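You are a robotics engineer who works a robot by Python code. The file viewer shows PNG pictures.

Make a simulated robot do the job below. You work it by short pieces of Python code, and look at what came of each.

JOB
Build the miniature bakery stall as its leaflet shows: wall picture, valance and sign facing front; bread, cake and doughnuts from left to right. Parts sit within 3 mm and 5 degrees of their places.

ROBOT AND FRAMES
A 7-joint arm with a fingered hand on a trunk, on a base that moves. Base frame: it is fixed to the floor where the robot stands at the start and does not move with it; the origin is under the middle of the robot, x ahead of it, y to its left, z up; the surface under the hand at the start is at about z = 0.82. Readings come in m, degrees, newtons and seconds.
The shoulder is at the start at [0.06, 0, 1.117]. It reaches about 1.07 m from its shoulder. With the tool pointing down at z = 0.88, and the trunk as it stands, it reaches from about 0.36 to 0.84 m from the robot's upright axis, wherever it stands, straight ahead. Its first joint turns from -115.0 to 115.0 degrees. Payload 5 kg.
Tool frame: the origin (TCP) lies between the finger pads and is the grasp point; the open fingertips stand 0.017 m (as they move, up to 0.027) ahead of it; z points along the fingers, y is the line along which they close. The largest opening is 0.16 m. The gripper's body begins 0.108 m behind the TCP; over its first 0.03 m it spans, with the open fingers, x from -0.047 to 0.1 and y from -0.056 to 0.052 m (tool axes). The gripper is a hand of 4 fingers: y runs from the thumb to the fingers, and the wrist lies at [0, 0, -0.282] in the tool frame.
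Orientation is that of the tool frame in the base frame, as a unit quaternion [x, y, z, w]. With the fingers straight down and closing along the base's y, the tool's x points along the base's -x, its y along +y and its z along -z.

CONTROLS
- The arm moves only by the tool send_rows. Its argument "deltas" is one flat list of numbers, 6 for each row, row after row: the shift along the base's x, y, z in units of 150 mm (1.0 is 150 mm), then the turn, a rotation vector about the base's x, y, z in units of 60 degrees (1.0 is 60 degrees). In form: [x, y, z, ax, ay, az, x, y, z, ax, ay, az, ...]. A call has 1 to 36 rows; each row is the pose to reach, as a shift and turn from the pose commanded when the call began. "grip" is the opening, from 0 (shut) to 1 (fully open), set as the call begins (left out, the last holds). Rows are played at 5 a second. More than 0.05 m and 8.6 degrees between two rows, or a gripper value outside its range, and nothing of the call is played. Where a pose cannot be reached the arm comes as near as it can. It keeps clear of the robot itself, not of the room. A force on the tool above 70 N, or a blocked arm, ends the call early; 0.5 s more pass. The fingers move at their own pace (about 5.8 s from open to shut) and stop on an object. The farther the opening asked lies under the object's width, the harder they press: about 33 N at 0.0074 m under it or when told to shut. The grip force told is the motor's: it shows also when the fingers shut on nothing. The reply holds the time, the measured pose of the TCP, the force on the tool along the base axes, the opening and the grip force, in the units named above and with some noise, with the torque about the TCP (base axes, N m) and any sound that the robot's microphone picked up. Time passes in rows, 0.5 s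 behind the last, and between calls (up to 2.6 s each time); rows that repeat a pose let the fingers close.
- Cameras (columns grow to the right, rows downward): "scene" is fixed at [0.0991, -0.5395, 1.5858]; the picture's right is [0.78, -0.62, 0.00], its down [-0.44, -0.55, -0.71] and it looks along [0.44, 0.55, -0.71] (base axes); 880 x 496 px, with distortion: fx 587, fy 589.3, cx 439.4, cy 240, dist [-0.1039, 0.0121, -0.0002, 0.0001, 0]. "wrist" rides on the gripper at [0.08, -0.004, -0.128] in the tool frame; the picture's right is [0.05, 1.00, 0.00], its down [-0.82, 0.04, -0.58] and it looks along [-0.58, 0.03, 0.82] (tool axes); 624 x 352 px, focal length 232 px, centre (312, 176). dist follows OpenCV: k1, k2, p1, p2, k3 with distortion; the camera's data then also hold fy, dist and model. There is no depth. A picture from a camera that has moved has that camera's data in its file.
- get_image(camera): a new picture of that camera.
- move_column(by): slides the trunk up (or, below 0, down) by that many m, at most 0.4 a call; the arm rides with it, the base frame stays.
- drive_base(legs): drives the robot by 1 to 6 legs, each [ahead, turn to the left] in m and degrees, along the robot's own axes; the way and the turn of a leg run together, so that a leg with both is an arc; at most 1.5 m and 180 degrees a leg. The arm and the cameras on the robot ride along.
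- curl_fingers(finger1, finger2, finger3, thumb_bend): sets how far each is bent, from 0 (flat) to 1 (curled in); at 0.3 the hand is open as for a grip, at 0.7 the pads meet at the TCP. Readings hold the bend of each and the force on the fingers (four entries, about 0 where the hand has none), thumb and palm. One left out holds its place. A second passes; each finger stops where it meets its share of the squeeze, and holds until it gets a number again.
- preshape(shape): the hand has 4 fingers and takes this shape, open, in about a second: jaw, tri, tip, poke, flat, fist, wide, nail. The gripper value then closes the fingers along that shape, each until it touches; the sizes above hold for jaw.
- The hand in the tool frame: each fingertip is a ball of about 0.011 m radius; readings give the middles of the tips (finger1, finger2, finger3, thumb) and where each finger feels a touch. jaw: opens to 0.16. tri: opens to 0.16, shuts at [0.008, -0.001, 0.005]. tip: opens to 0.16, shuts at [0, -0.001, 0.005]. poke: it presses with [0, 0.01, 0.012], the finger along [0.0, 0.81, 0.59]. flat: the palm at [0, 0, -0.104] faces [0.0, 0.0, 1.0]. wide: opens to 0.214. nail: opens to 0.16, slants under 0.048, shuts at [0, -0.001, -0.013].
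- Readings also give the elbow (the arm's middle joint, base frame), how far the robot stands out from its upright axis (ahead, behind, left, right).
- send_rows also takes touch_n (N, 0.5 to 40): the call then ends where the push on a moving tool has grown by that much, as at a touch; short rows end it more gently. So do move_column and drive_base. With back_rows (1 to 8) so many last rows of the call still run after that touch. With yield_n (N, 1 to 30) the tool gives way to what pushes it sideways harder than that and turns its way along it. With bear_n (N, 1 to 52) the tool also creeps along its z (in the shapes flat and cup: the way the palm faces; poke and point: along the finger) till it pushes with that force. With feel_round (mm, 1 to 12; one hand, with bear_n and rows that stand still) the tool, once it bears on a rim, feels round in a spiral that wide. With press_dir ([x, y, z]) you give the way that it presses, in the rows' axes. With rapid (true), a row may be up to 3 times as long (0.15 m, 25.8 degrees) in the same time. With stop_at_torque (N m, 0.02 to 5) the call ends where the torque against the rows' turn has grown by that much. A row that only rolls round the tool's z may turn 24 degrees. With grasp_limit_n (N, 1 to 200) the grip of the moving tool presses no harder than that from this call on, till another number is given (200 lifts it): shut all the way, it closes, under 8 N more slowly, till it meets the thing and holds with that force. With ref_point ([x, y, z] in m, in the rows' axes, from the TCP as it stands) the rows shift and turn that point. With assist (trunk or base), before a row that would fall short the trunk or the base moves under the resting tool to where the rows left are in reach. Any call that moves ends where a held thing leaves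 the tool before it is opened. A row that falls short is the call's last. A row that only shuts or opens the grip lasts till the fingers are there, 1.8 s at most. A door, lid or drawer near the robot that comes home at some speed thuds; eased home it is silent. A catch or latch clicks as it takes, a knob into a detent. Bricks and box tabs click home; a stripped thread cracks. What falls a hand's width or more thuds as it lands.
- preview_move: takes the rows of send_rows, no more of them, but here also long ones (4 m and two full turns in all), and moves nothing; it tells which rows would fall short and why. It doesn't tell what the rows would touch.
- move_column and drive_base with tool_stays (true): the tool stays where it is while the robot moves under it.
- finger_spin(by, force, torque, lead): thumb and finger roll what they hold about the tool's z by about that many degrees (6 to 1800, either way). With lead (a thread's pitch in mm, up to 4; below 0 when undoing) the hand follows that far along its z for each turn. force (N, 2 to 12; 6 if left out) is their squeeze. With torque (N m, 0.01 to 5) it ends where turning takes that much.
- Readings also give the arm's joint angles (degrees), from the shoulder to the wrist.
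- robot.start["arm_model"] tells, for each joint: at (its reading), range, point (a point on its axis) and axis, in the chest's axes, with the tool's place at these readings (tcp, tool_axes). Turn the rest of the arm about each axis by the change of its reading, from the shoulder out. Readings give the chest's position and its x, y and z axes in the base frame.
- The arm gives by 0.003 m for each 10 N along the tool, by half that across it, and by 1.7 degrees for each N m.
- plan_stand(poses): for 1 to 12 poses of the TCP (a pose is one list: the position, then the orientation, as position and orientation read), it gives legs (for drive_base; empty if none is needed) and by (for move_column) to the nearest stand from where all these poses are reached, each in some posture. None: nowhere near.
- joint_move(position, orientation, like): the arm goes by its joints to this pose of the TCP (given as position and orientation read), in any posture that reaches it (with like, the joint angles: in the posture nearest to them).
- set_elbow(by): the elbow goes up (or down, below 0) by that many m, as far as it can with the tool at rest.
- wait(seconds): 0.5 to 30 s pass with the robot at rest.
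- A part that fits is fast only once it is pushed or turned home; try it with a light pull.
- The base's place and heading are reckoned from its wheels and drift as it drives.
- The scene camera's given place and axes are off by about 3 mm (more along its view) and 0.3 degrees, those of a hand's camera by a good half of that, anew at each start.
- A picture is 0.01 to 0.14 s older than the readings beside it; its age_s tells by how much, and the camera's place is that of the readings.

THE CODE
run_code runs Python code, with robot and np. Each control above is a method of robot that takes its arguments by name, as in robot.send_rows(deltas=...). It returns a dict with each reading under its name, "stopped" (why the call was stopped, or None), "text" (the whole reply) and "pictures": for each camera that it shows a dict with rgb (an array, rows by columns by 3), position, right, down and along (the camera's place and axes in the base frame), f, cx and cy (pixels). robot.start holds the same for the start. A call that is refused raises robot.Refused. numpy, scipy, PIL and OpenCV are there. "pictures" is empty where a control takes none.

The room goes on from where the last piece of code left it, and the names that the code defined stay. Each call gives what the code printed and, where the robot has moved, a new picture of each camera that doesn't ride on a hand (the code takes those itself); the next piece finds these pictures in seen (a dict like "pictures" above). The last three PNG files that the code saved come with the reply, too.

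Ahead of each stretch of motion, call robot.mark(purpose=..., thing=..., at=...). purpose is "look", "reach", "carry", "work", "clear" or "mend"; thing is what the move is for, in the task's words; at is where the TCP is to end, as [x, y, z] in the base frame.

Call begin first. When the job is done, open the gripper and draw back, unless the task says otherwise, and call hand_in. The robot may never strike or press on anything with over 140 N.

Request:
begin()

```text
The code runs in /workdir/runs/start0.
t: 0.0
position: [0.4836, -0.3843, 1.1503]
orientation: [0.0, 1.0, 0.0, 0.0]
force: [-0.2, 0.6, 0.3]
wrist_torque: [0.0, -0.01, -0.01]
gripper_width: 0.1599
finger_force: 0.0
shape: jaw
bend: [0.3, 0.3, 0.3, 0.3]
finger forces: [0.1, 0.0, 0.0, 0.1, 0.0, 0.0]
fingertips: [[0.0302, 0.0906, 0.0073], [-0.0003, 0.0899, 0.0065], [-0.0297, 0.0894, 0.0066], [-0.0003, -0.0925, 0.0029]]
joint angles: [51.0, 21.7, 12.1, 78.9, -33.4, 95.7, -157.9]
elbow: [0.1807, -0.1338, 1.4625]
trunk travel left (down, up): [-0.726, 0.264]
robot x, y, heading: [-0.0035, -0.0017, 0.3]
stands out: [0.547, 0.302, 0.345, 0.492]
chest position: [0.0005, 0.0007, 1.1176]
chest axes: [[1.0, 0.0, 0.0], [0.0, 1.0, 0.0001], [0.0, -0.0001, 1.0]]
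at 0 s; pictures: scene
```

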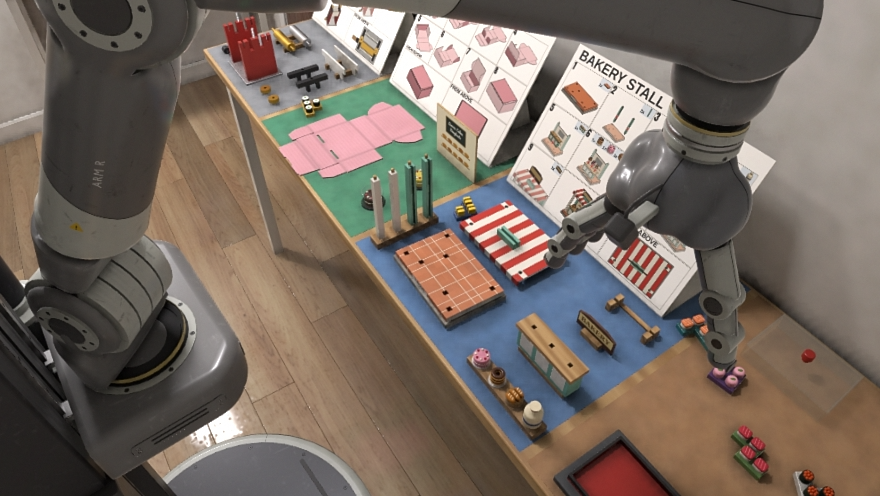

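```python
from PIL import Image
import cv2, json
print(robot.start.keys())
print(robot.start['arm_model'])
r=robot.get_image(camera='wrist')
print(r['text'])
p=r['pictures']['wrist']
print({k:v for k,v in p.items() if k!='rgb'})
Image.fromarray(p['rgb']).resize((1248,704),Image.LANCZOS).save('w0.png')
r=robot.get_image(camera='scene')
s=r['pictures']['scene']
print({k:v for k,v in s.items() if k!='rgb'})
Image.fromarray(s['rgb']).crop((340,130,700,470)).resize((1440,1360),Image.LANCZOS).save('s0.png')
Image.fromarray(s['rgb']).crop((490,30,790,330)).resize((1200,1200),Image.LANCZOS).save('s1.png')
```

```text
dict_keys(['stopped', 'text', 't', 'position', 'orientation', 'force', 'wrist_torque', 'gripper_width', 'finger_force', 'shape', 'bend', 'finger forces', 'fingertips', 'joint angles', 'elbow', 'trunk travel left (down, up)', 'robot x, y, heading', 'stands out', 'chest position', 'chest axes', 'pictures', 'arm_model'])
{'at': [51.01, 21.7, 12.07, 78.86, -33.45, 95.75, -157.91], 'range': [[-112.0, 112.0], [-18.0, 155.0], [-147.0, 147.0], [2.0, 147.0], [-164.0, 164.0], [-164.0, 164.0], [-172.0, 172.0]], 'point': [[0.06, 0.0001, -0.0999], [0.06, 0.0001, 0.0001], [0.0869, -0.0333, 0.1079], [0.179, -0.1338, 0.3453], [0.2787, -0.2184, 0.3621], [0.4833, -0.384, 0.3153], [0.4833, -0.384, 0.2453]], 'axis': [[0.0, -0.0001, -1.0], [0.7772, 0.6292, 0.0], [0.2326, -0.2872, 0.9292], [0.6377, 0.7664, 0.0773], [0.7654, -0.6193, -0.175], [0.8024, 0.3255, -0.5002], [0.0, 0.0, -1.0]], 'slides': [False, False, False, False, False, False, False], 'tcp': [0.4833, -0.384, 0.0335], 'tool_axes': [[-1.0, 0.0001, 0.0], [0.0001, 1.0, 0.0], [0.0, 0.0, -1.0]]}
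taken
{'position': array([ 0.4036, -0.3881,  1.2796]), 'right': array([-5.080e-02,  9.987e-01, -4.000e-04]), 'down': array([0.8156, 0.0417, 0.577 ]), 'along': array([ 0.5764,  0.029 , -0.8167]), 'f': 232.5, 'cx': 312.0, 'cy': 176.0, 'age_s': 0.041}
{'position': array([ 0.0991, -0.5395,  1.5858]), 'right': array([ 0.7819, -0.6234,  0.    ]), 'down': array([-0.4421, -0.5545, -0.7051]), 'along': array([ 0.4395,  0.5513, -0.7091]), 'f': 587.0, 'cx': 439.4, 'cy': 240.0, 'fy': 589.3, 'dist': array([-1.039e-01,  1.210e-02, -2.000e-04,  1.000e-04,  0.000e+00]), 'model': 'radial', 'age_s': 0.047}
at 0 s; pictures: w0.png, s0.png, s1.png
```

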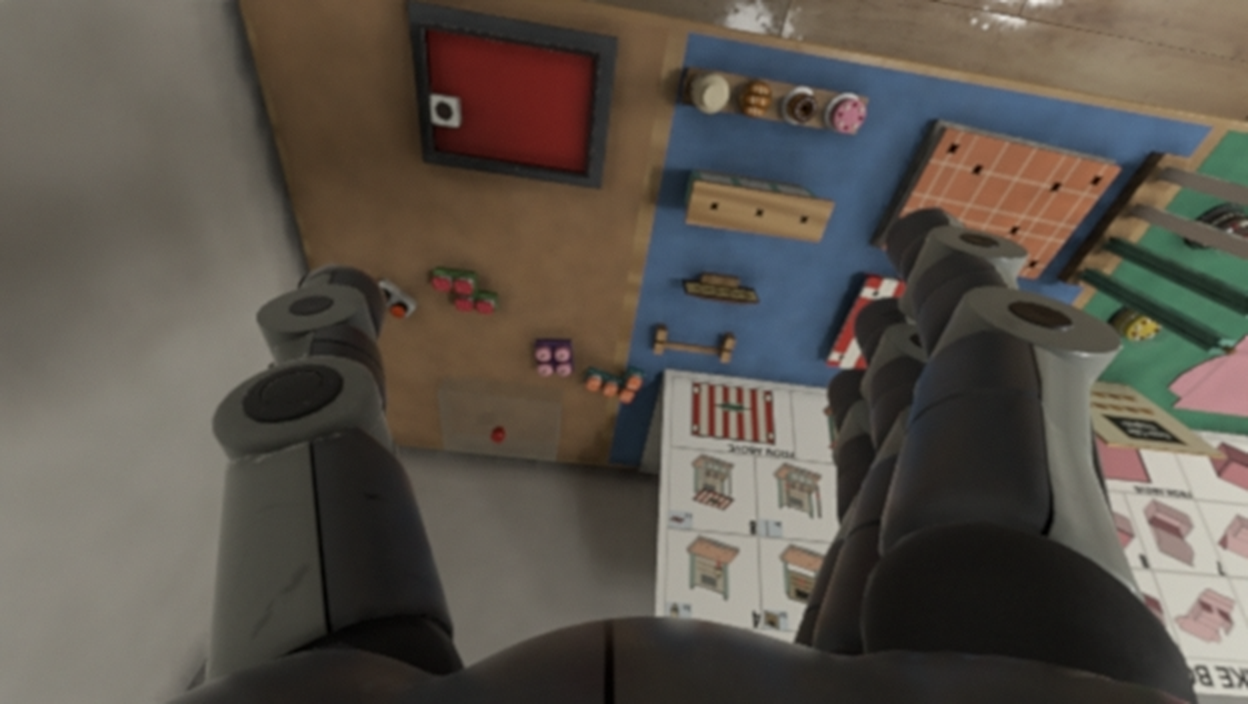

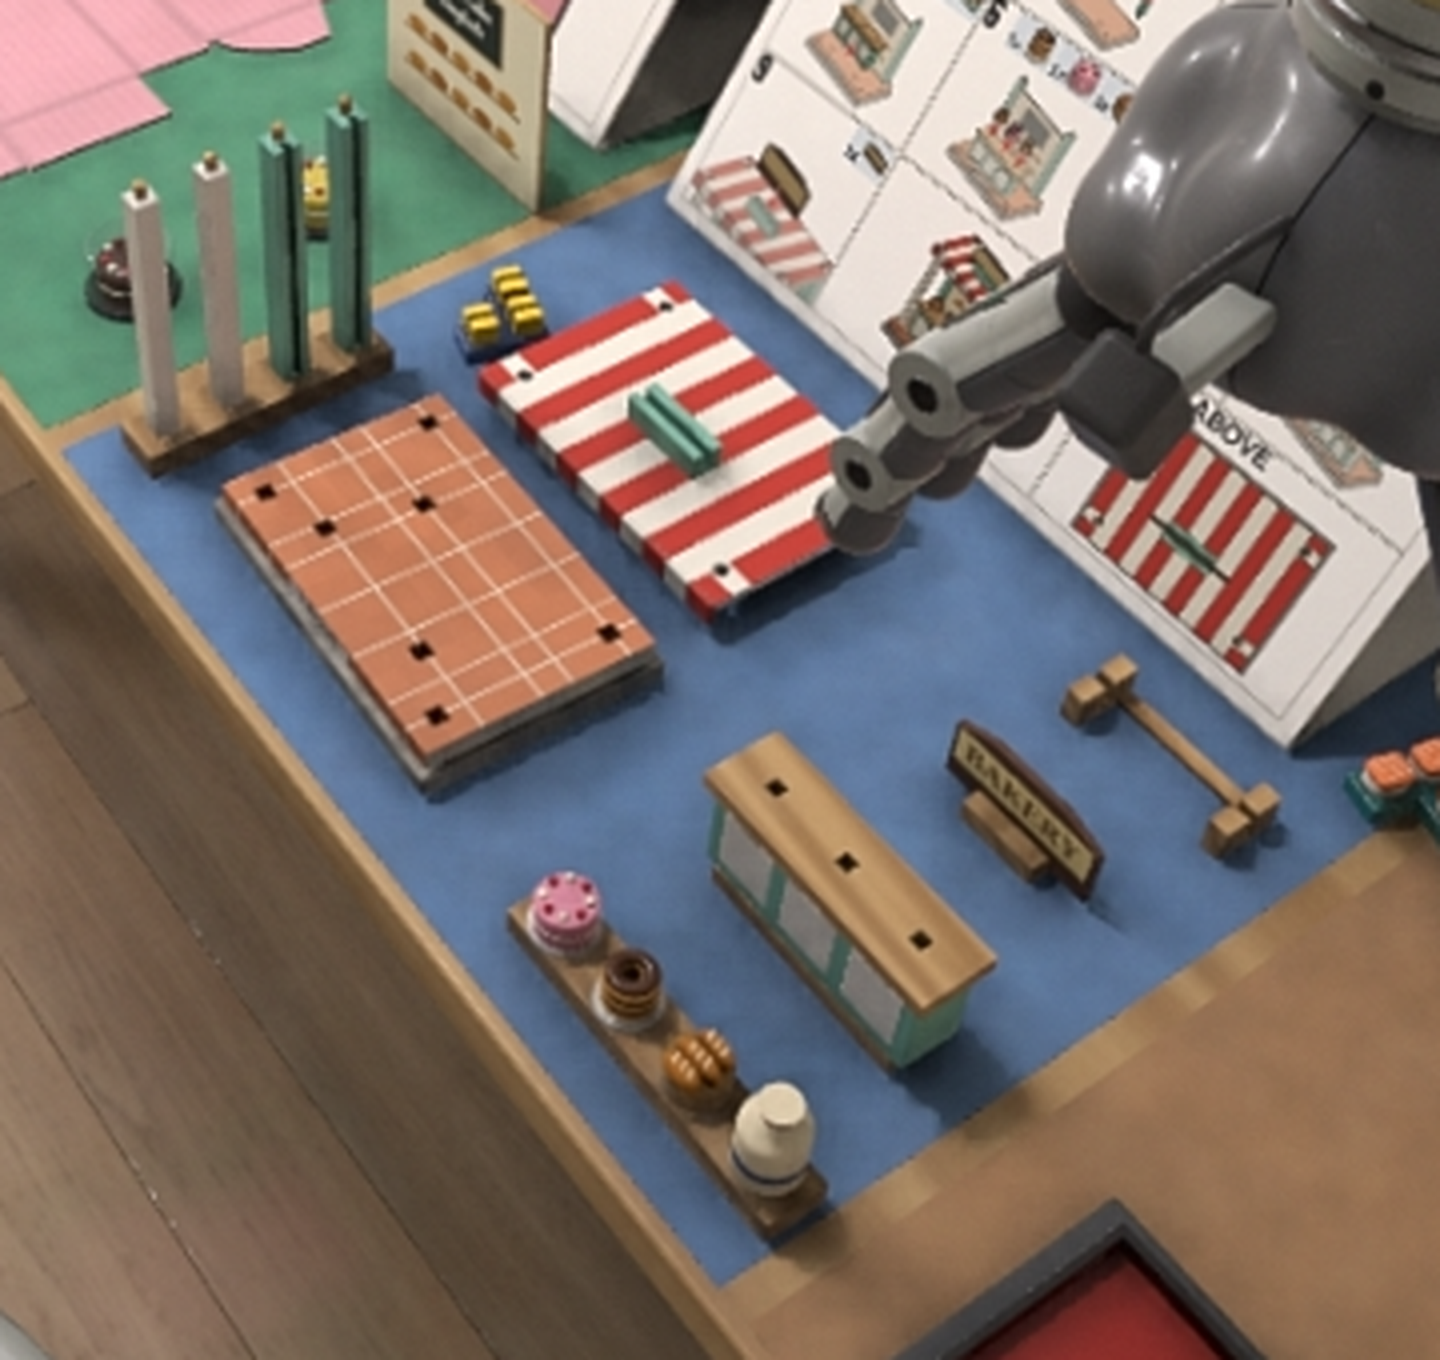

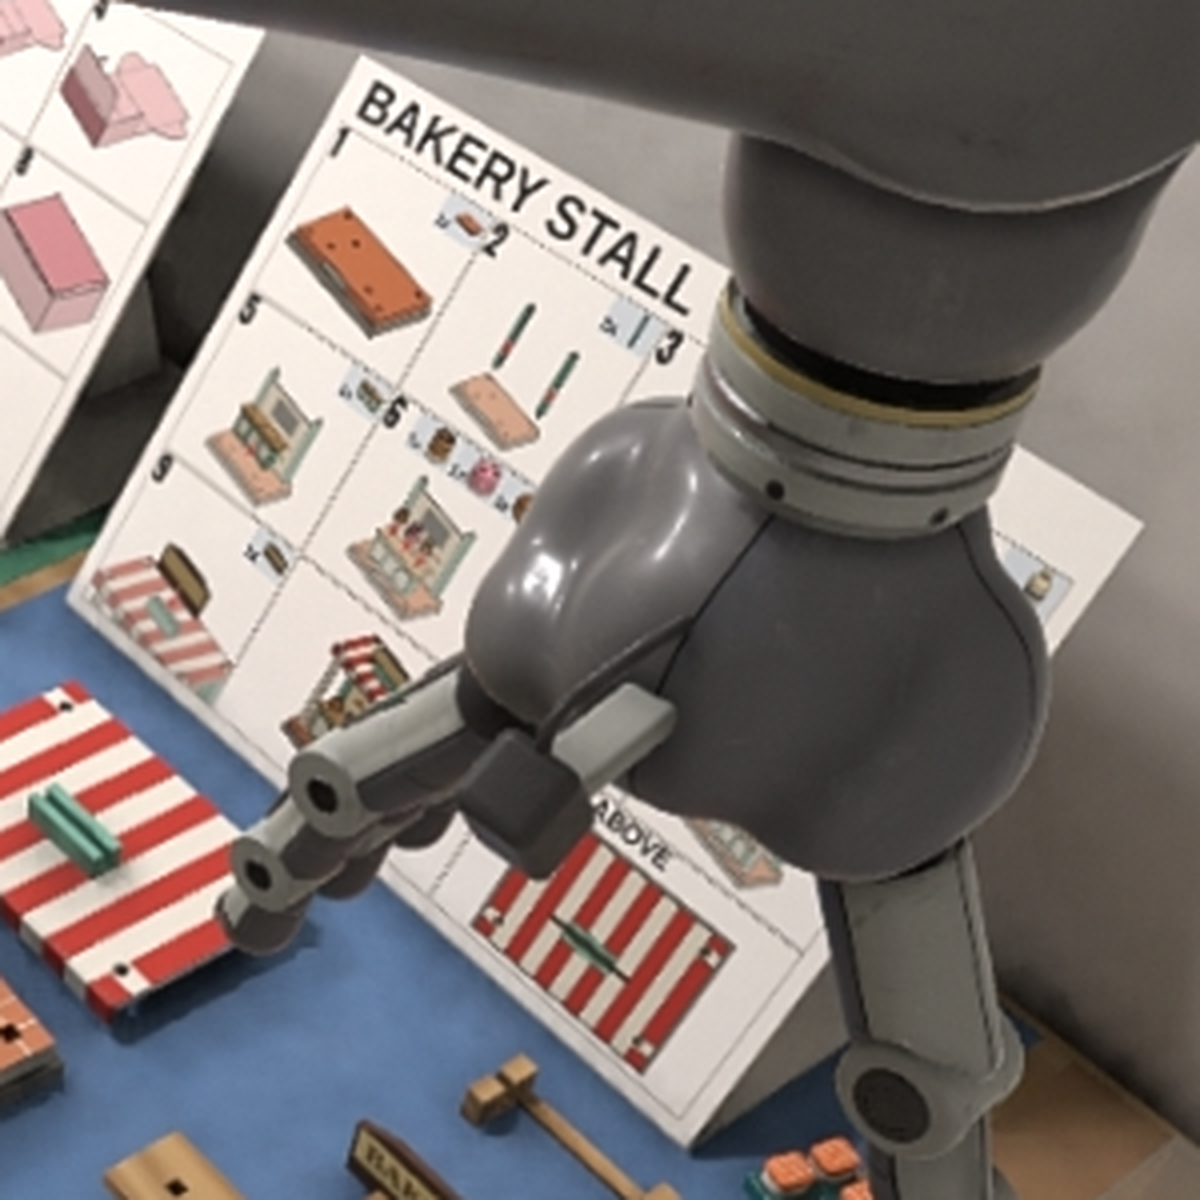

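```python
from scipy.spatial.transform import Rotation as Rot
from PIL import ImageDraw
def grab(cam,n=8):
    ims=[]
    for i in range(n):
        p=robot.get_image(camera=cam)['pictures'][cam]
        ims.append(p['rgb'].astype(np.float32))
    p=dict(p); p['f32']=np.mean(ims,0); p['rgb']=np.clip(p['f32']+.5,0,255).astype(np.uint8)
    return p
def KD(p):
    K=np.array([[p['f'],0,p['cx']],[0,p.get('fy',p['f']),p['cy']],[0,0,1.]])
    return K,np.array(p.get('dist',np.zeros(5)),float)
def Rc(p):
    R=np.array([p['right'],p['down'],p['along']],float)
    u,_,vt=np.linalg.svd(R); return u@vt
def proj(p,P):
    P=np.atleast_2d(np.array(P,float)); K,D=KD(p)
    Q=(P-p['position'])@Rc(p).T
    uv,_=cv2.projectPoints(Q.reshape(-1,1,3),np.zeros(3),np.zeros(3),K,D)
    return uv.reshape(-1,2)
def ray(p,uv):
    K,D=KD(p)
    xy=cv2.undistortPointsIter(np.array(uv,float).reshape(-1,1,2),K,D,None,None,(3,50,1e-9)).reshape(-1,2)
    d=np.c_[xy,np.ones(len(xy))]@Rc(p)
    return d/np.linalg.norm(d,axis=1)[:,None]
def onz(p,uv,z):
    d=ray(p,uv); t=(z-p['position'][2])/d[:,2]
    return p['position']+d*t[:,None]
def tri(obs):
    A=np.zeros((3,3));b=np.zeros(3)
    for p,uv in obs:
        d=ray(p,uv)[0];M=np.eye(3)-np.outer(d,d);A+=M;b+=M@p['position']
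    X=np.linalg.solve(A,b)
    return X,[np.round(proj(p,X)[0]-uv,2) for p,uv in obs]
def zoom(p,box,k,name,pts=None,grid=10,gain=1.0):
    x0,y0,x1,y1=box
    a=np.clip(p['rgb'].astype(float)*gain,0,255).astype(np.uint8)
    im=Image.fromarray(a).crop(box).resize(((x1-x0)*k,(y1-y0)*k),Image.BICUBIC)
    d=ImageDraw.Draw(im)
    if grid:
        for x in range(-(-x0//grid)*grid,x1,grid):
            X=(x-x0+.5)*k; d.line([X,0,X,8],fill='yellow'); d.text((X+2,8),str(x),fill='yellow')
            for y in range(-(-y0//grid)*grid,y1,grid):
                Y=(y-y0+.5)*k; d.rectangle([X-.5,Y-.5,X+.5,Y+.5],fill='cyan')
        for y in range(-(-y0//grid)*grid,y1,grid):
            Y=(y-y0+.5)*k; d.line([0,Y,8,Y],fill='yellow'); d.text((10,Y-5),str(y),fill='yellow')
    if pts is not None:
        for u,v in pts:
            X=(u-x0+.5)*k;Y=(v-y0+.5)*k
            d.line([X-5,Y,X+5,Y],fill='lime');d.line([X,Y-5,X,Y+5],fill='lime')
    if name: im.save(name)
    return im
np.set_printoptions(precision=4,suppress=True,linewidth=160)
S0=grab('scene',12);W0=grab('wrist',12)
zoom(S0,(350,85,510,255),8,'a.png')
zoom(S0,(560,280,680,370),10,'b.png')
zoom(W0,(480,50,624,250),6,'c.png',gain=1.4)
print(robot.get_image(camera='scene')['text'])
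```

```text
taken
at 0 s; pictures: a.png, b.png, c.png
```

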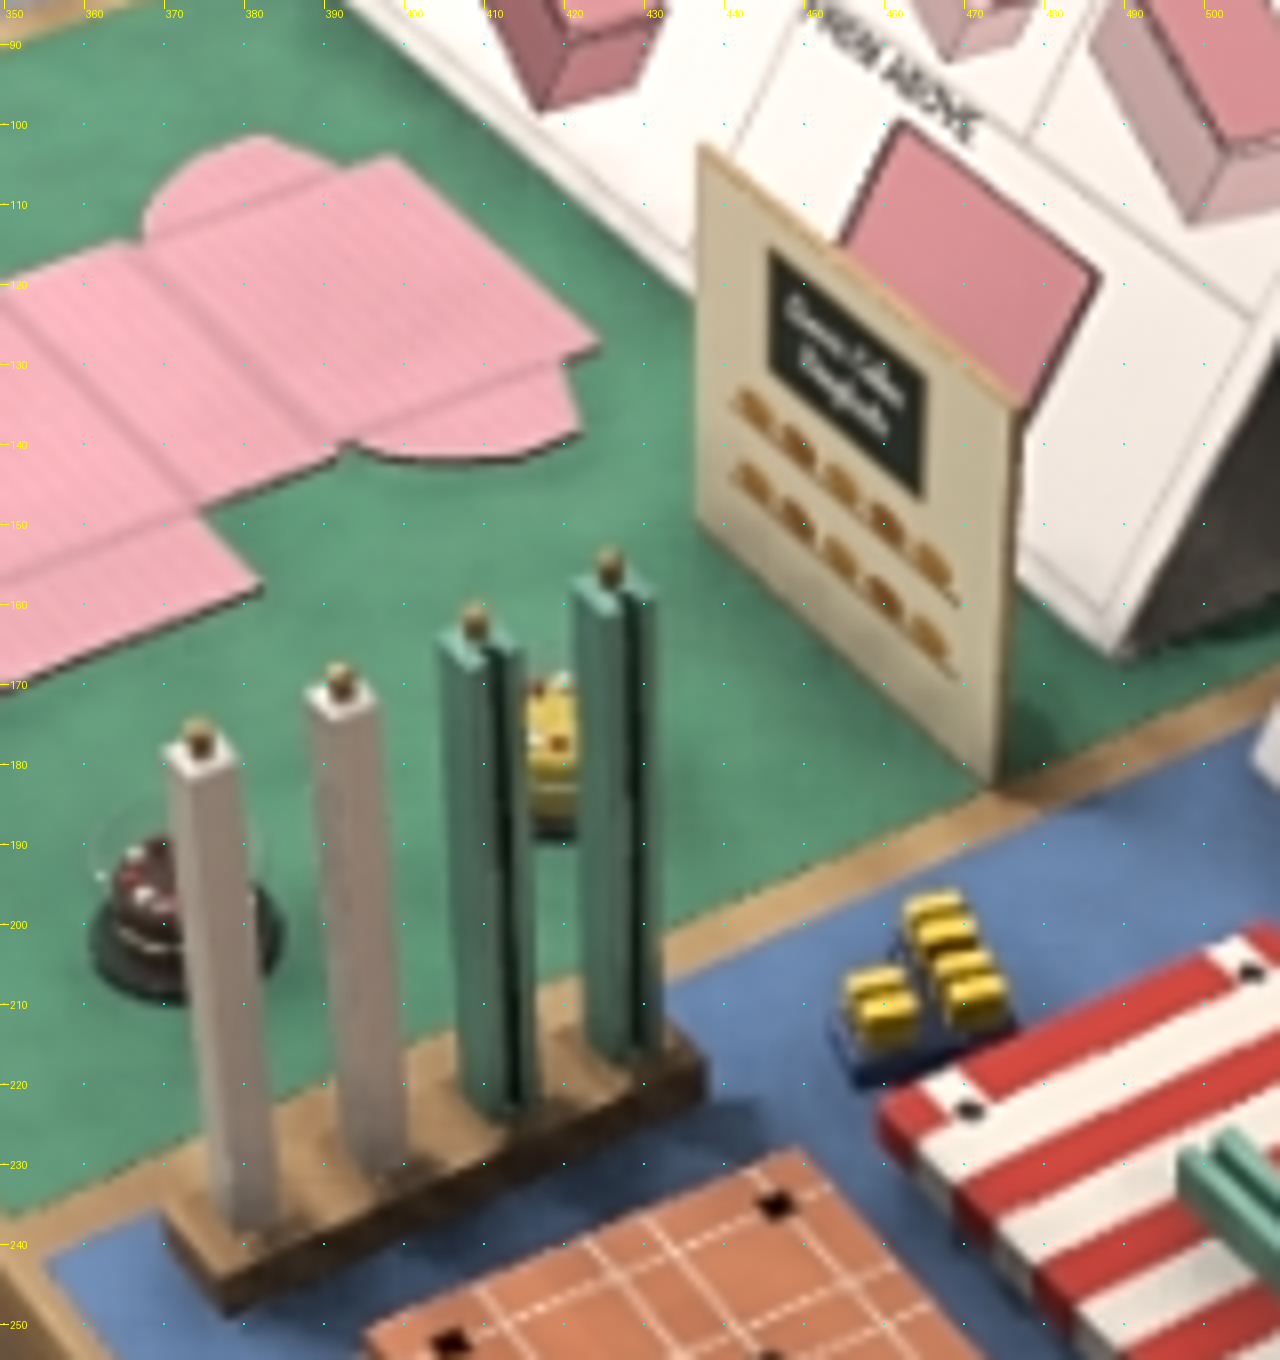

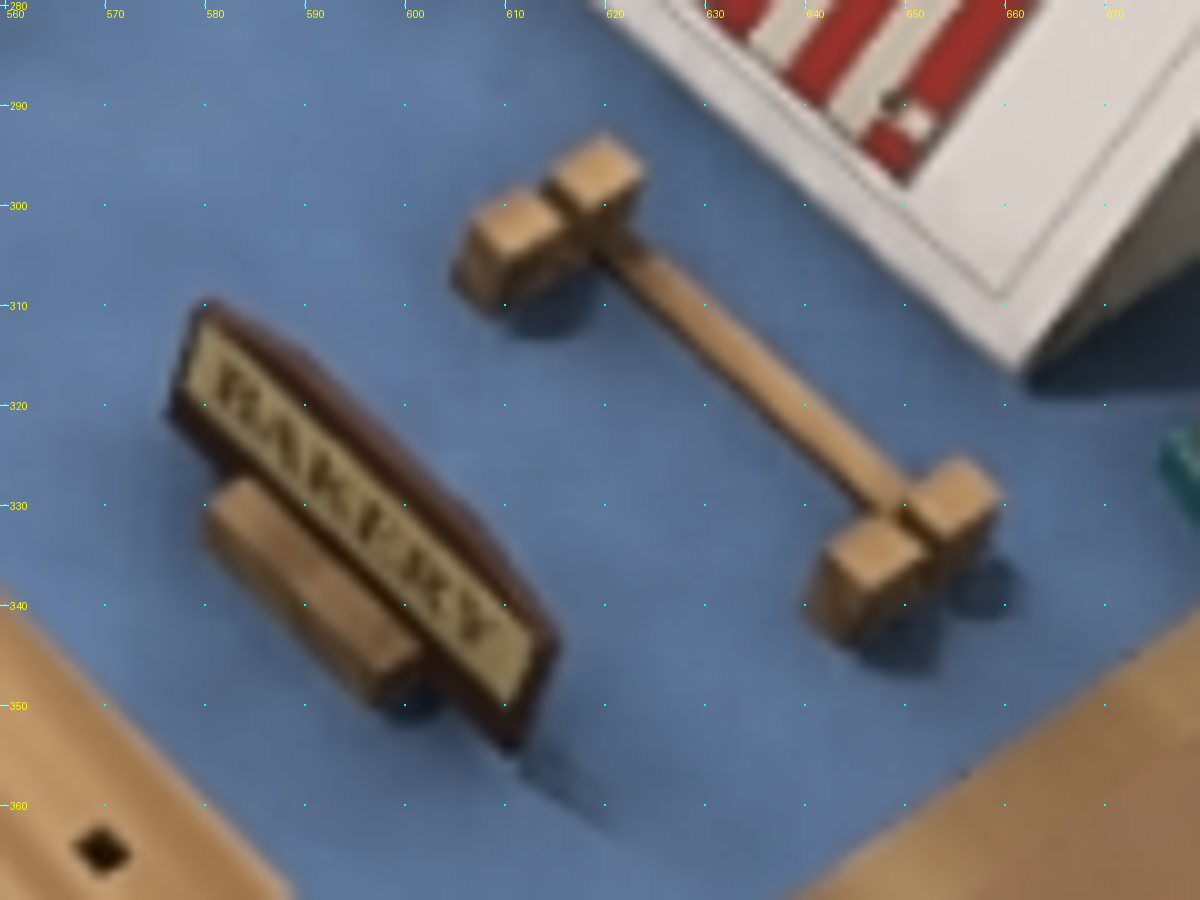

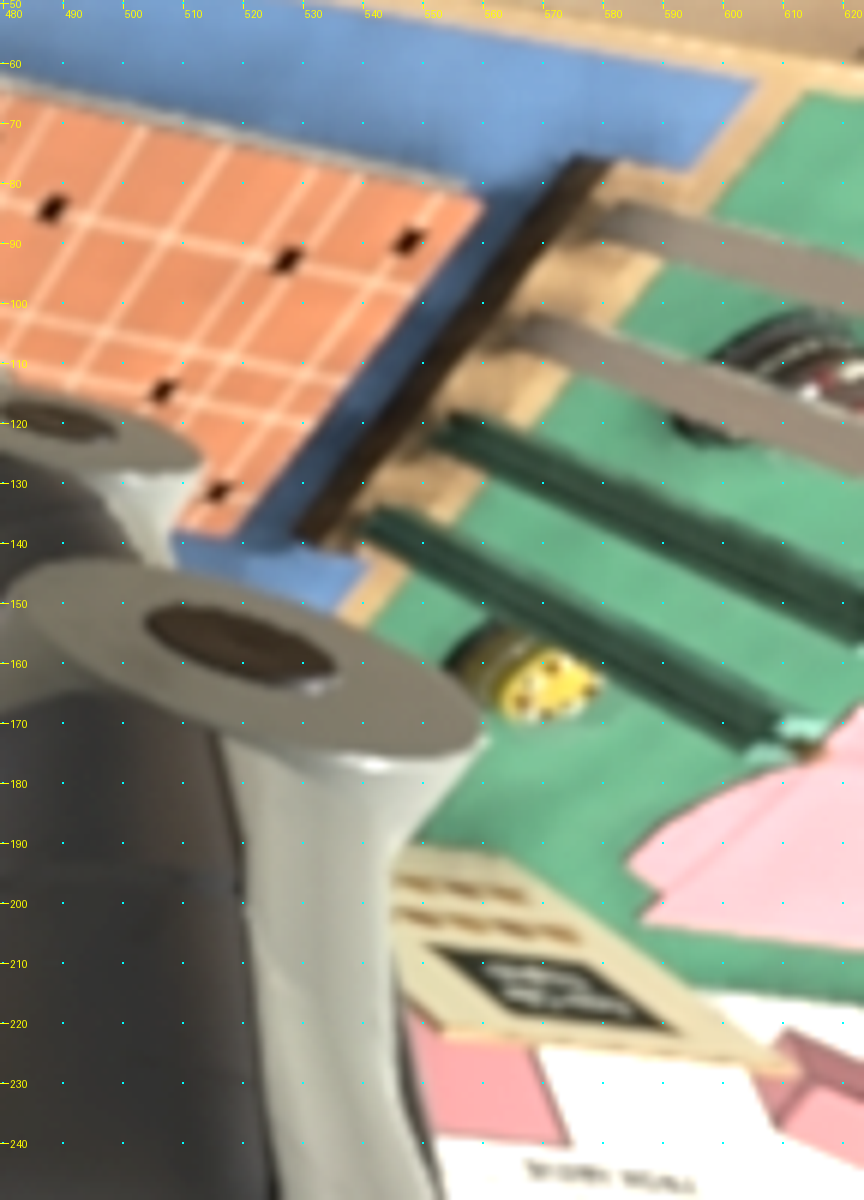

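```python
zoom(S0,(385,190,565,335),8,'a.png')
zoom(S0,(455,305,600,450),8,'b.png')
zoom(W0,(325,20,525,195),7,'c.png',gain=1.4)
```

```text
at 0 s; pictures: a.png, b.png, c.png
```

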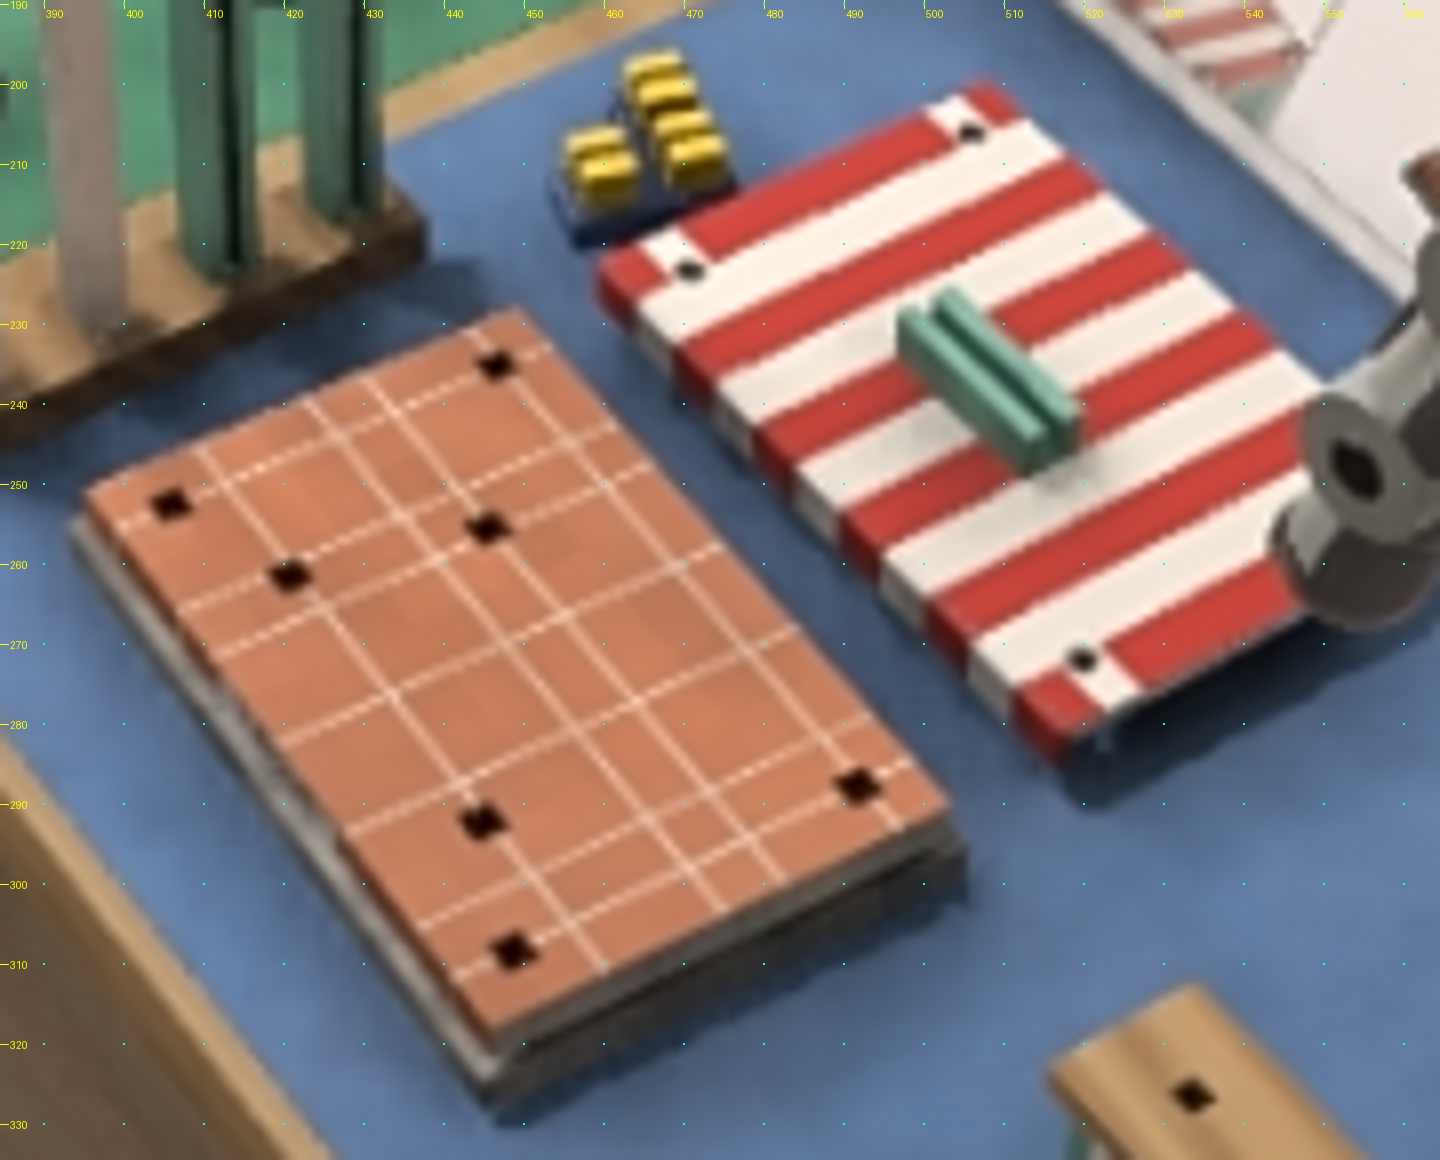

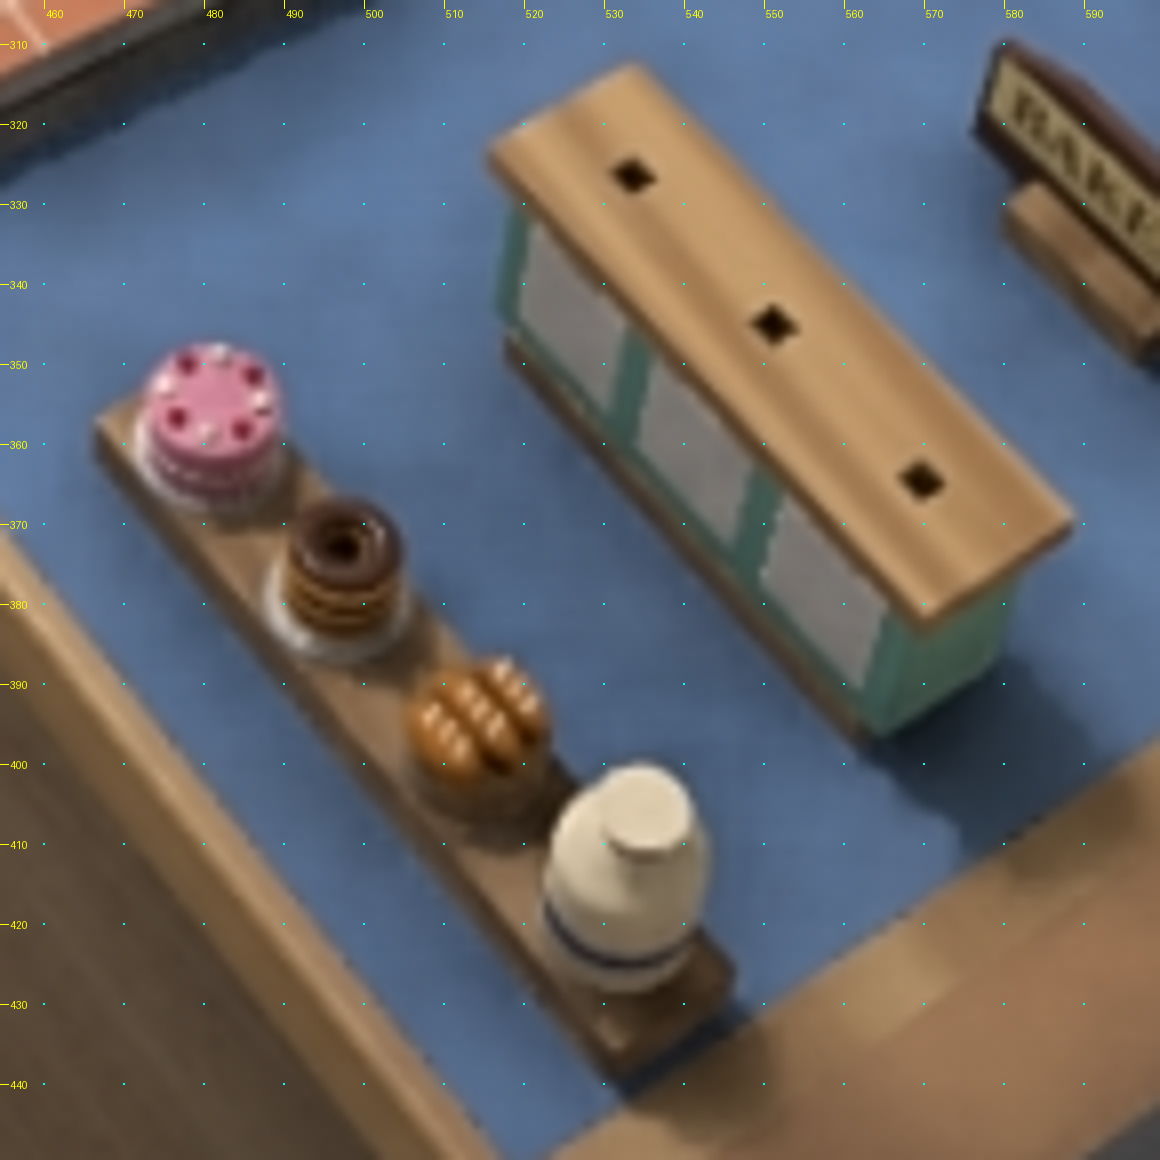

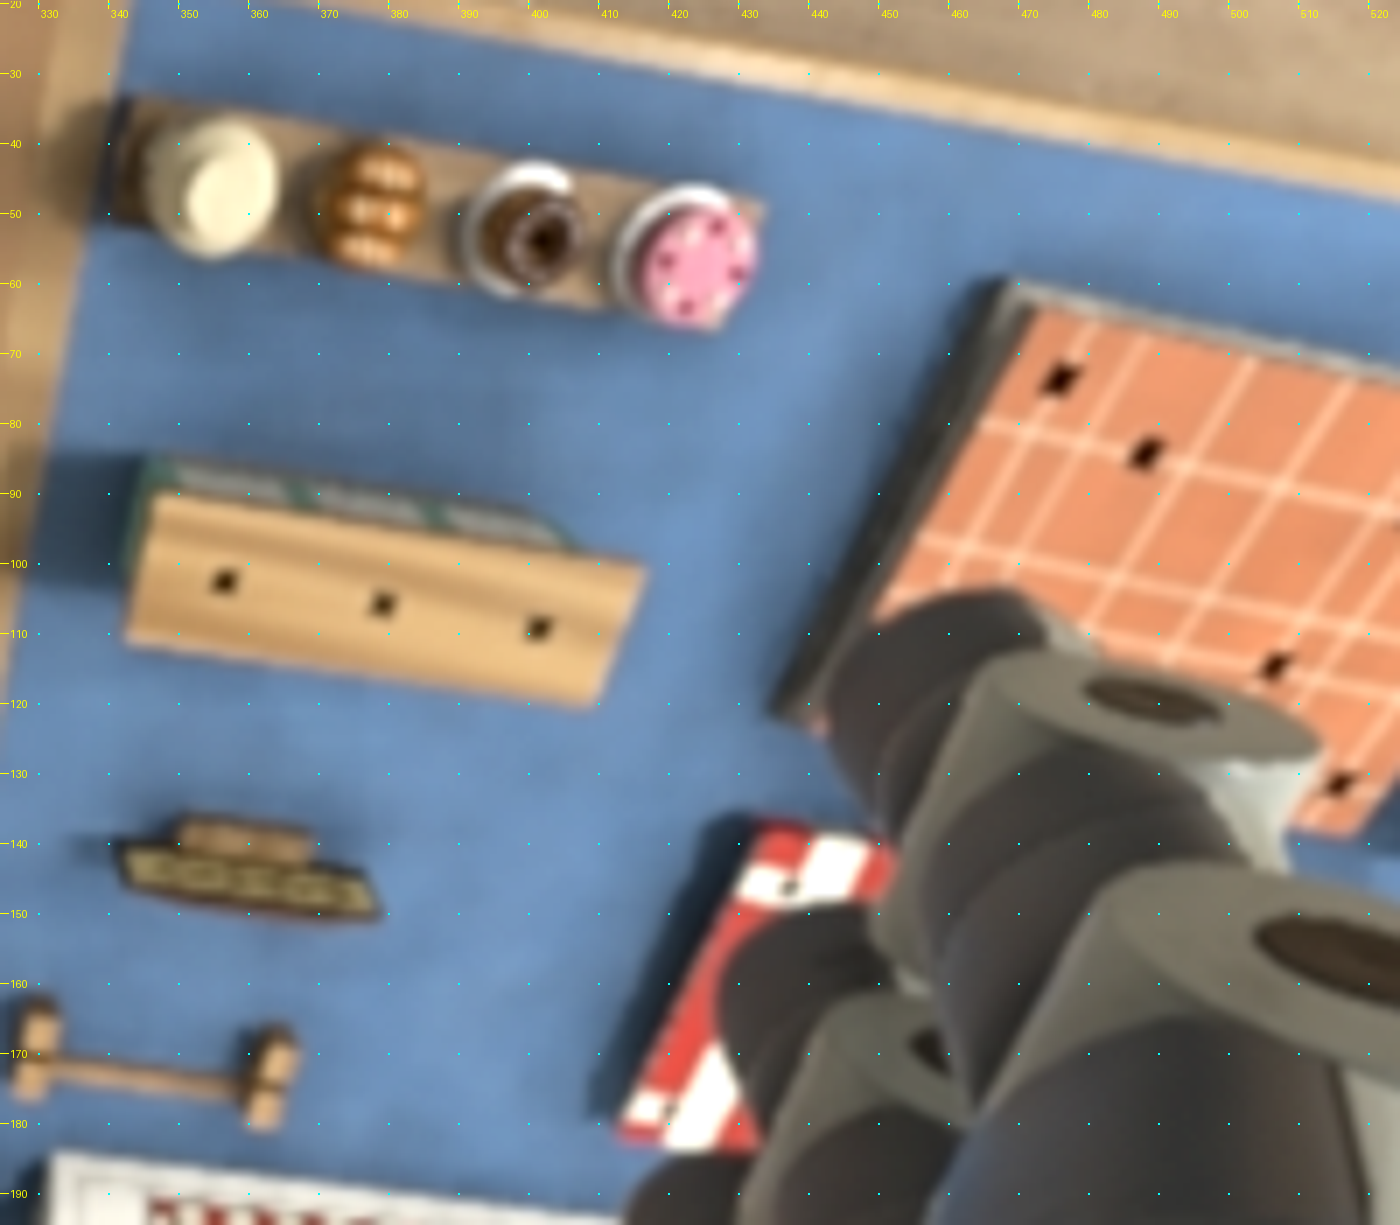

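```python
def blob(p,uv,r=4,ch=0):
    a=p['f32'][...,ch] if 'f32' in p else p['rgb'][...,ch].astype(float)
    u,v=uv
    for it in range(3):
        x0,y0=int(round(u)),int(round(v))
        ys,xs=np.mgrid[y0-r:y0+r+1,x0-r:x0+r+1]
        w=a[ys,xs]; bg=np.percentile(w,60); lo=w.min()
        m=np.clip((bg-0.15*(bg-lo))-w,0,None)
        u=(m*xs).sum()/m.sum();v=(m*ys).sum()/m.sum()
    return np.array([u,v])
hs={'FL':(405.8,252.5),'FR':(448.5,308.5),'BL':(446.3,235),'BR':(491.6,287.7),'CL':(420.7,261.5),'CR':(444.6,292),'M':(445.4,255.5),'c1':(533.5,326.4),'c2':(551.2,345),'c3':(569.7,364.5),'rFL':(470.6,223.3),'rFR':(520,272),'rBL':(506,206)}
hw={'FL':(547.5,89.8),'FR':(476,73.6),'BL':(515.7,131.5),'CL':(527.3,93),'CR':(488.2,84.3),'M':(506.5,114.7),'c1':(401.5,109.2),'c2':(379.2,106),'c3':(356.6,102.6),'rFR':(437.3,146.3)}
hs={k:blob(S0,v) for k,v in hs.items()}
hw={k:blob(W0,v,3 if k[0]!='r' else 2) for k,v in hw.items()}
for k in hw:
    print(k,hs[k],hw[k],*tri([(S0,hs[k]),(W0,hw[k])]))
for nm,a,b in [('wallTL',(436.8,102.5),(613,228)),('wallBL',(436.5,149.5),(564,192.5)),('leafBR',(661.5,316.5),(332,184.2)),('leafTR',(775.5,161),(326,345)),('mat FL',(355,242.5),(606,63)),('mat FR',(520,451),(344,16.5)),('green4 pin',(425.6,155),(614,174)),('cake',(481.2,354.2),(424.7,57.6)),('donut',(497.3,372),(402.5,53.8)),('milk',(535.5,405.3),(357,48)),('bread',(514.5,393),(378.5,49.5))]:
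    print(nm,*tri([(S0,np.array(a)),(W0,np.array(b))]))
print(onz(S0,[(436.5,149.5),(473.5,183),(507,181),(661.5,316.5),(488.5,166.5)],0.82))
```

```text
FL [405.9603 252.6145] [547.5734  89.8959] [0.5011 0.0601 0.8298] [array([0.02, 0.3 ]), array([0.26, 0.18])]
FR [448.6943 308.502 ] [476.0182  73.767 ] [ 0.4801 -0.0868  0.8315] [array([0.39, 0.96]), array([0.97, 0.31])]
BL [446.6242 235.2351] [515.8553 131.5531] [0.5888 0.0534 0.8239] [array([0.  , 0.38]), array([0.27, 0.24])]
CL [420.8041 261.5749] [527.3913  92.9994] [0.5089 0.0266 0.829 ] [array([0.06, 0.47]), array([0.41, 0.26])]
CR [444.8686 292.2719] [488.2712  84.3686] [ 0.4971 -0.0556  0.8308] [array([0.26, 0.82]), array([0.77, 0.33])]
M [445.5302 255.5705] [506.6848 114.7707] [0.5534 0.0127 0.8264] [array([0.06, 0.53]), array([0.42, 0.29])]
c1 [533.5673 326.5776] [401.5403 109.2113] [ 0.5364 -0.2198  0.8748] [array([1.28, 1.27]), array([1.59, 0.03])]
c2 [551.1902 345.2042] [379.3177 105.8106] [ 0.5301 -0.2621  0.8801] [array([1.66, 1.12]), array([ 1.7 , -0.28])]
c3 [569.8001 364.6572] [356.641  102.6895] [ 0.525  -0.3032  0.8842] [array([1.97, 0.88]), array([ 1.7 , -0.59])]
rFR [519.7665 272.35  ] [437.3664 146.2742] [ 0.6361 -0.0933  0.8156] [array([0.34, 0.93]), array([0.74, 0.38])]
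wallTL [0.7556 0.2908 0.9273] [array([ 0.54, -0.79]), array([-0.13, -0.91])]
wallBL [0.7597 0.2986 0.8002] [array([ 0.25, -0.56]), array([-0.18, -0.5 ])]
leafBR [ 0.7116 -0.3271  0.8682] [array([ 1.29, -0.52]), array([ 0.48, -0.82])]
leafTR [ 0.802  -0.3496  1.1425] [array([-1.14, -1.75]), array([-1.59, -1.12])]
mat FL [0.4532 0.1566 0.8096] [array([0.  , 0.08]), array([0.07, 0.05])]
mat FR [ 0.4065 -0.334   0.8223] [array([1.5 , 0.83]), array([ 1.38, -0.55])]
green4 pin [0.5986 0.1258 0.9608] [array([ 0.04, -0.11]), array([-0.06, -0.11])]
cake [ 0.4568 -0.1934  0.8457] [array([1.  , 1.24]), array([1.51, 0.05])]
donut [ 0.4521 -0.2342  0.852 ] [array([1.34, 1.28]), array([ 1.72, -0.15])]
milk [ 0.4443 -0.3157  0.8796] [array([1.45, 0.84]), array([ 1.45, -0.47])]
bread [ 0.4474 -0.2755  0.8535] [array([1.55, 1.14]), array([ 1.7 , -0.36])]
[[ 0.7414  0.2762  0.82  ]
 [ 0.7298  0.1401  0.82  ]
 [ 0.7878  0.1023  0.82  ]
 [ 0.7501 -0.3121  0.82  ]
 [ 0.7901  0.1614  0.82  ]]
at 0 s; pictures: none, as the robot has not moved
```

```python
for i in range(5):
    r=robot.get_image(camera='wrist'); p=r['pictures']['wrist']; print(p['position'],p['right'],p['along'])
print(r.keys())
print([m for m in dir(robot) if not m.startswith('_')])
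r=robot.preview_move(deltas=[0.11/.15,0.51/.15,-0.15/.15,0,0,-5/60, 0.11/.15,0.51/.15,-0.22/.15,0,0,-5/60])
print(r['text'])
for a in (85,-95):
    r=robot.preview_move(deltas=[0.11/.15,0.51/.15,-0.1/.15,0,0,0, 0.25/.15,0.59/.15,-0.15/.15,0,0,a/60, 0.25/.15,0.59/.15,-0.23/.15,0,0,a/60,0.2/.15,0.55/.15,-0.04/.15,0,0,a/60, 0.09/.15,0.36/.15,-0.04/.15,0,0,a/60])
    print(a,r['text'])
print(r.keys())
```

```text
[ 0.4036 -0.3881  1.2796] [-0.0508  0.9987 -0.0004] [ 0.5764  0.029  -0.8167]
[ 0.4036 -0.3881  1.2796] [-0.0508  0.9987 -0.0004] [ 0.5764  0.029  -0.8167]
[ 0.4036 -0.3881  1.2796] [-0.0508  0.9987 -0.0004] [ 0.5764  0.029  -0.8167]
[ 0.4036 -0.3881  1.2796] [-0.0508  0.9987 -0.0004] [ 0.5764  0.029  -0.8167]
[ 0.4036 -0.3881  1.2796] [-0.0508  0.9987 -0.0004] [ 0.5764  0.029  -0.8167]
dict_keys(['stopped', 'text', 'taken', 'pictures'])
['Refused', 'start']
every row is in reach
fingertips at the last pose, as now bent (base frame): [[0.571, 0.218, 0.923], [0.601, 0.216, 0.923], [0.631, 0.213, 0.923], [0.585, 0.034, 0.926]]
85 every row is in reach
fingertips at the last pose, as now bent (base frame): [[0.481, -0.046, 1.103], [0.484, -0.016, 1.103], [0.486, 0.014, 1.103], [0.665, -0.032, 1.106]]
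-95 every row is in reach
fingertips at the last pose, as now bent (base frame): [[0.666, -0.002, 1.103], [0.663, -0.032, 1.103], [0.66, -0.062, 1.103], [0.482, -0.016, 1.106]]
dict_keys(['stopped', 'text', 'every row is in reach', 'fingertips at the last pose, as now bent (base frame)', 'pictures'])
at 0 s; pictures: scene
```

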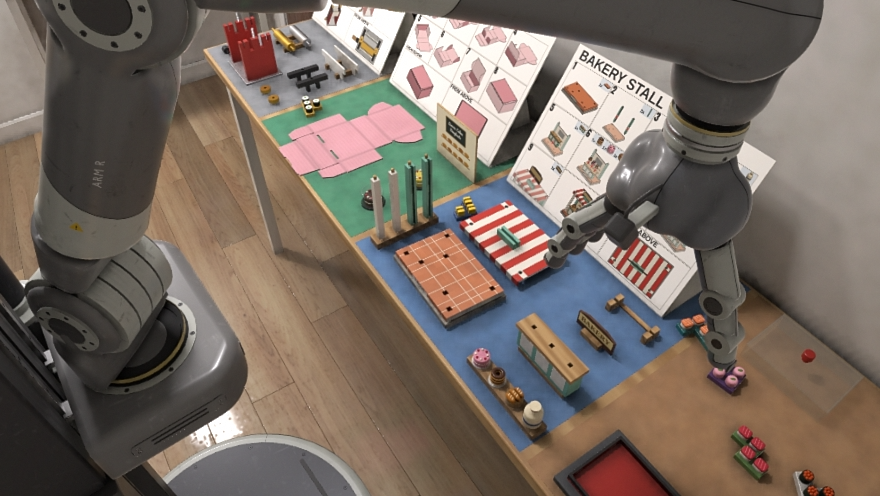

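```python
from scipy.spatial.transform import Slerp
R0=Rot.from_quat([0,1,0,0])
def RY(yaw): return Rot.from_euler('z',yaw,degrees=True)*R0
class St: pass
st=St(); st.p=np.array([0.4834,-0.3841,1.151]); st.R=R0; st.last=robot.start
LOG=[]
def brief(r):
    R=Rot.from_quat(r['orientation']); e=(R*R0.inv()).as_euler('zyx',degrees=True)
    print('t',r['t'],'stop',r['stopped'],'pos',r['position'],'zyx',np.round(e,2),'F',r['force'],'T',r['wrist_torque'],'w',r['gripper_width'],'ff',r['finger_force'],r['finger forces'])
    known={'stopped','text','t','position','orientation','force','wrist_torque','gripper_width','finger_force','shape','bend','finger forces','fingertips','joint angles','elbow','trunk travel left (down, up)','robot x, y, heading','stands out','chest position','chest axes','pictures'}
    for l in r['text'].split('\n'):
        if l.split(':')[0] not in known: print('   >',l)
def rows_of(poses):
    d=[]
    for p,R in poses:
        d+=list((np.array(p)-st.p)/.15)+list((R*st.R.inv()).as_rotvec(degrees=True)/60)
    return [float(x) for x in d]
def send(poses,**kw):
    r=robot.send_rows(deltas=rows_of(poses),**kw)
    if r['stopped'] or 'bear_n' in kw or 'yield_n' in kw:
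        st.p=np.array(r['position'],float)
        st.R=poses[-1][1] if not r['stopped'] or (poses[-1][1]*st.R.inv()).magnitude()<1e-6 else Rot.from_quat(r['orientation'])
    else:
        st.p=np.array(poses[-1][0],float); st.R=poses[-1][1]
    st.last=r; LOG.append((st.p.copy(),st.R,{k:v for k,v in r.items() if k!='pictures'})); brief(r); return r
def path(wps,v=0.035,w=7.0,blend=0.03,acc=3):
    # wps: list of (pos,R[,blend]); corners are rounded, ends eased
    P=[st.p.copy()]+[np.array(x[0],float) for x in wps]
    V=[np.zeros(3)]+[(x[1]*st.R.inv()).as_rotvec(degrees=True) for x in wps]
    B=[0]+[x[2] if len(x)>2 else blend for x in wps]
    Q=[np.r_[p,q] for p,q in zip(P,V)]
    pts=[Q[0]]
    for i in range(1,len(Q)-1):
        l0=np.linalg.norm(P[i]-P[i-1])+1e-9;l1=np.linalg.norm(P[i+1]-P[i])+1e-9
        a=Q[i]+(Q[i-1]-Q[i])*min(.5,B[i]/l0); b=Q[i]+(Q[i+1]-Q[i])*min(.5,B[i]/l1)
        for t in np.linspace(0,1,20): pts.append((1-t)**2*a+2*t*(1-t)*Q[i]+t*t*b)
    pts.append(Q[-1]); pts=np.array(pts)
    d=np.diff(pts,axis=0); s=np.r_[0,np.cumsum(np.maximum(np.linalg.norm(d[:,:3],axis=1)/v,np.linalg.norm(d[:,3:],axis=1)/w)+1e-9)]
    n=1
    while True:
        k=np.arange(n); sp=np.minimum(1,np.minimum(k+1,n-k)/(acc+1))
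        if sp.sum()>=s[-1]: break
        n+=1
    u=np.cumsum(sp)/sp.sum()*s[-1]
    X=np.array([np.interp(u,s,pts[:,j]) for j in range(6)]).T
    return [(x[:3],Rot.from_rotvec(x[3:],degrees=True)*st.R) for x in X]
def go(wps,v=0.035,w=7.0,blend=0.03,acc=3,hold=0,**kw):
    ps=path(wps,v,w,blend,acc); ps+=[ps[-1]]*hold
    assert len(ps)<=36,len(ps)
    return send(ps,**kw)
VIEWS=[]
def look(n=10):
    W=grab('wrist',n);S=grab('scene',n)
    W['cmd']=(st.p.copy(),st.R);W['read']={k:v for k,v in st.last.items() if k!='pictures'}
    VIEWS.append((W,S)); return W,S
W0['cmd']=(st.p.copy(),st.R);W0['read']={k:v for k,v in robot.start.items() if k!='pictures'};VIEWS.append((W0,S0))
robot.mark(purpose='reach',thing='green back post',at=[0.596,0.123,0.94])
r=robot.preshape(shape='tip'); print(r['text'])
r=go([((0.51,-0.17,1.07),RY(-3))],grip=0.3)
print(r['text'])
W1,S1=look()
print(W1['position'],W1['right'],W1['along'])
zoom(W1,(0,0,624,352),2,'a.png',grid=50,gain=1.3)
```

```text
t: 0.9
position: [0.4836, -0.3842, 1.1503]
orientation: [0.0, 1.0, 0.0, 0.0]
force: [0.4, -0.1, 0.0]
wrist_torque: [-0.01, 0.01, 0.0]
gripper_width: 0.1599
finger_force: 0.1
shape: tip
bend: [0.03, 0.3, 0.03, 0.25]
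finger forces: [0.0, 0.1, 0.1, 0.1, 0.0, 0.0]
fingertips: [[0.0301, 0.123, -0.0137], [-0.0003, 0.0899, 0.0065], [-0.0297, 0.1229, -0.0141], [-0.0003, -0.0933, 0.0042]]
joint angles: [51.0, 21.7, 12.1, 78.8, -33.4, 95.8, -157.9]
elbow: [0.1807, -0.1338, 1.4625]
trunk travel left (down, up): [-0.726, 0.264]
robot x, y, heading: [-0.0035, -0.0017, 0.3]
stands out: [0.547, 0.302, 0.345, 0.493]
chest position: [0.0006, 0.0007, 1.1176]
chest axes: [[1.0, 0.0, -0.0001], [0.0, 1.0, 0.0001], [0.0001, -0.0001, 1.0]]
t 3.4 stop None pos [0.5088, -0.1685, 1.0701] zyx [-2.86 -0.23 -0.12] F [0.3, 1.2, -0.2] T [0.02, -0.01, 0.0] w 0.045 ff 0.0 [0.1, 0.0, 0.0, 0.1, 0.0, 0.1]
   > joints allow a turn about the tool's z of: [300.0, -50.0]
t: 3.4
position: [0.5088, -0.1685, 1.0701]
orientation: [0.025, 1.0, -0.001, 0.002]
force: [0.3, 1.2, -0.2]
wrist_torque: [0.02, -0.01, 0.0]
gripper_width: 0.045
finger_force: 0.0
shape: tip
bend: [0.03, 0.61, 0.03, 0.58]
finger forces: [0.1, 0.0, 0.0, 0.1, 0.0, 0.1]
fingertips: [[0.0295, 0.1224, -0.0133], [0.0, 0.0282, 0.0053], [-0.0303, 0.1216, -0.0134], [-0.0006, -0.0363, 0.0027]]
joint angles: [37.0, 10.9, 18.4, 105.9, -24.9, 74.9, -125.3]
elbow: [0.1521, -0.0552, 1.4893]
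joints allow a turn about the tool's z of: [300.0, -50.0]
trunk travel left (down, up): [-0.726, 0.264]
robot x, y, heading: [-0.0035, -0.0017, 0.3]
stands out: [0.574, 0.302, 0.345, 0.345]
chest position: [0.0006, 0.0007, 1.1176]
chest axes: [[1.0, 0.0, -0.0001], [0.0, 1.0, 0.0001], [0.0001, -0.0001, 1.0]]
[ 0.4296 -0.17    1.1973] [-0.0028  1.     -0.0029] [ 0.5791 -0.0007 -0.8153]
at 3 s; pictures: scene, a.png
```

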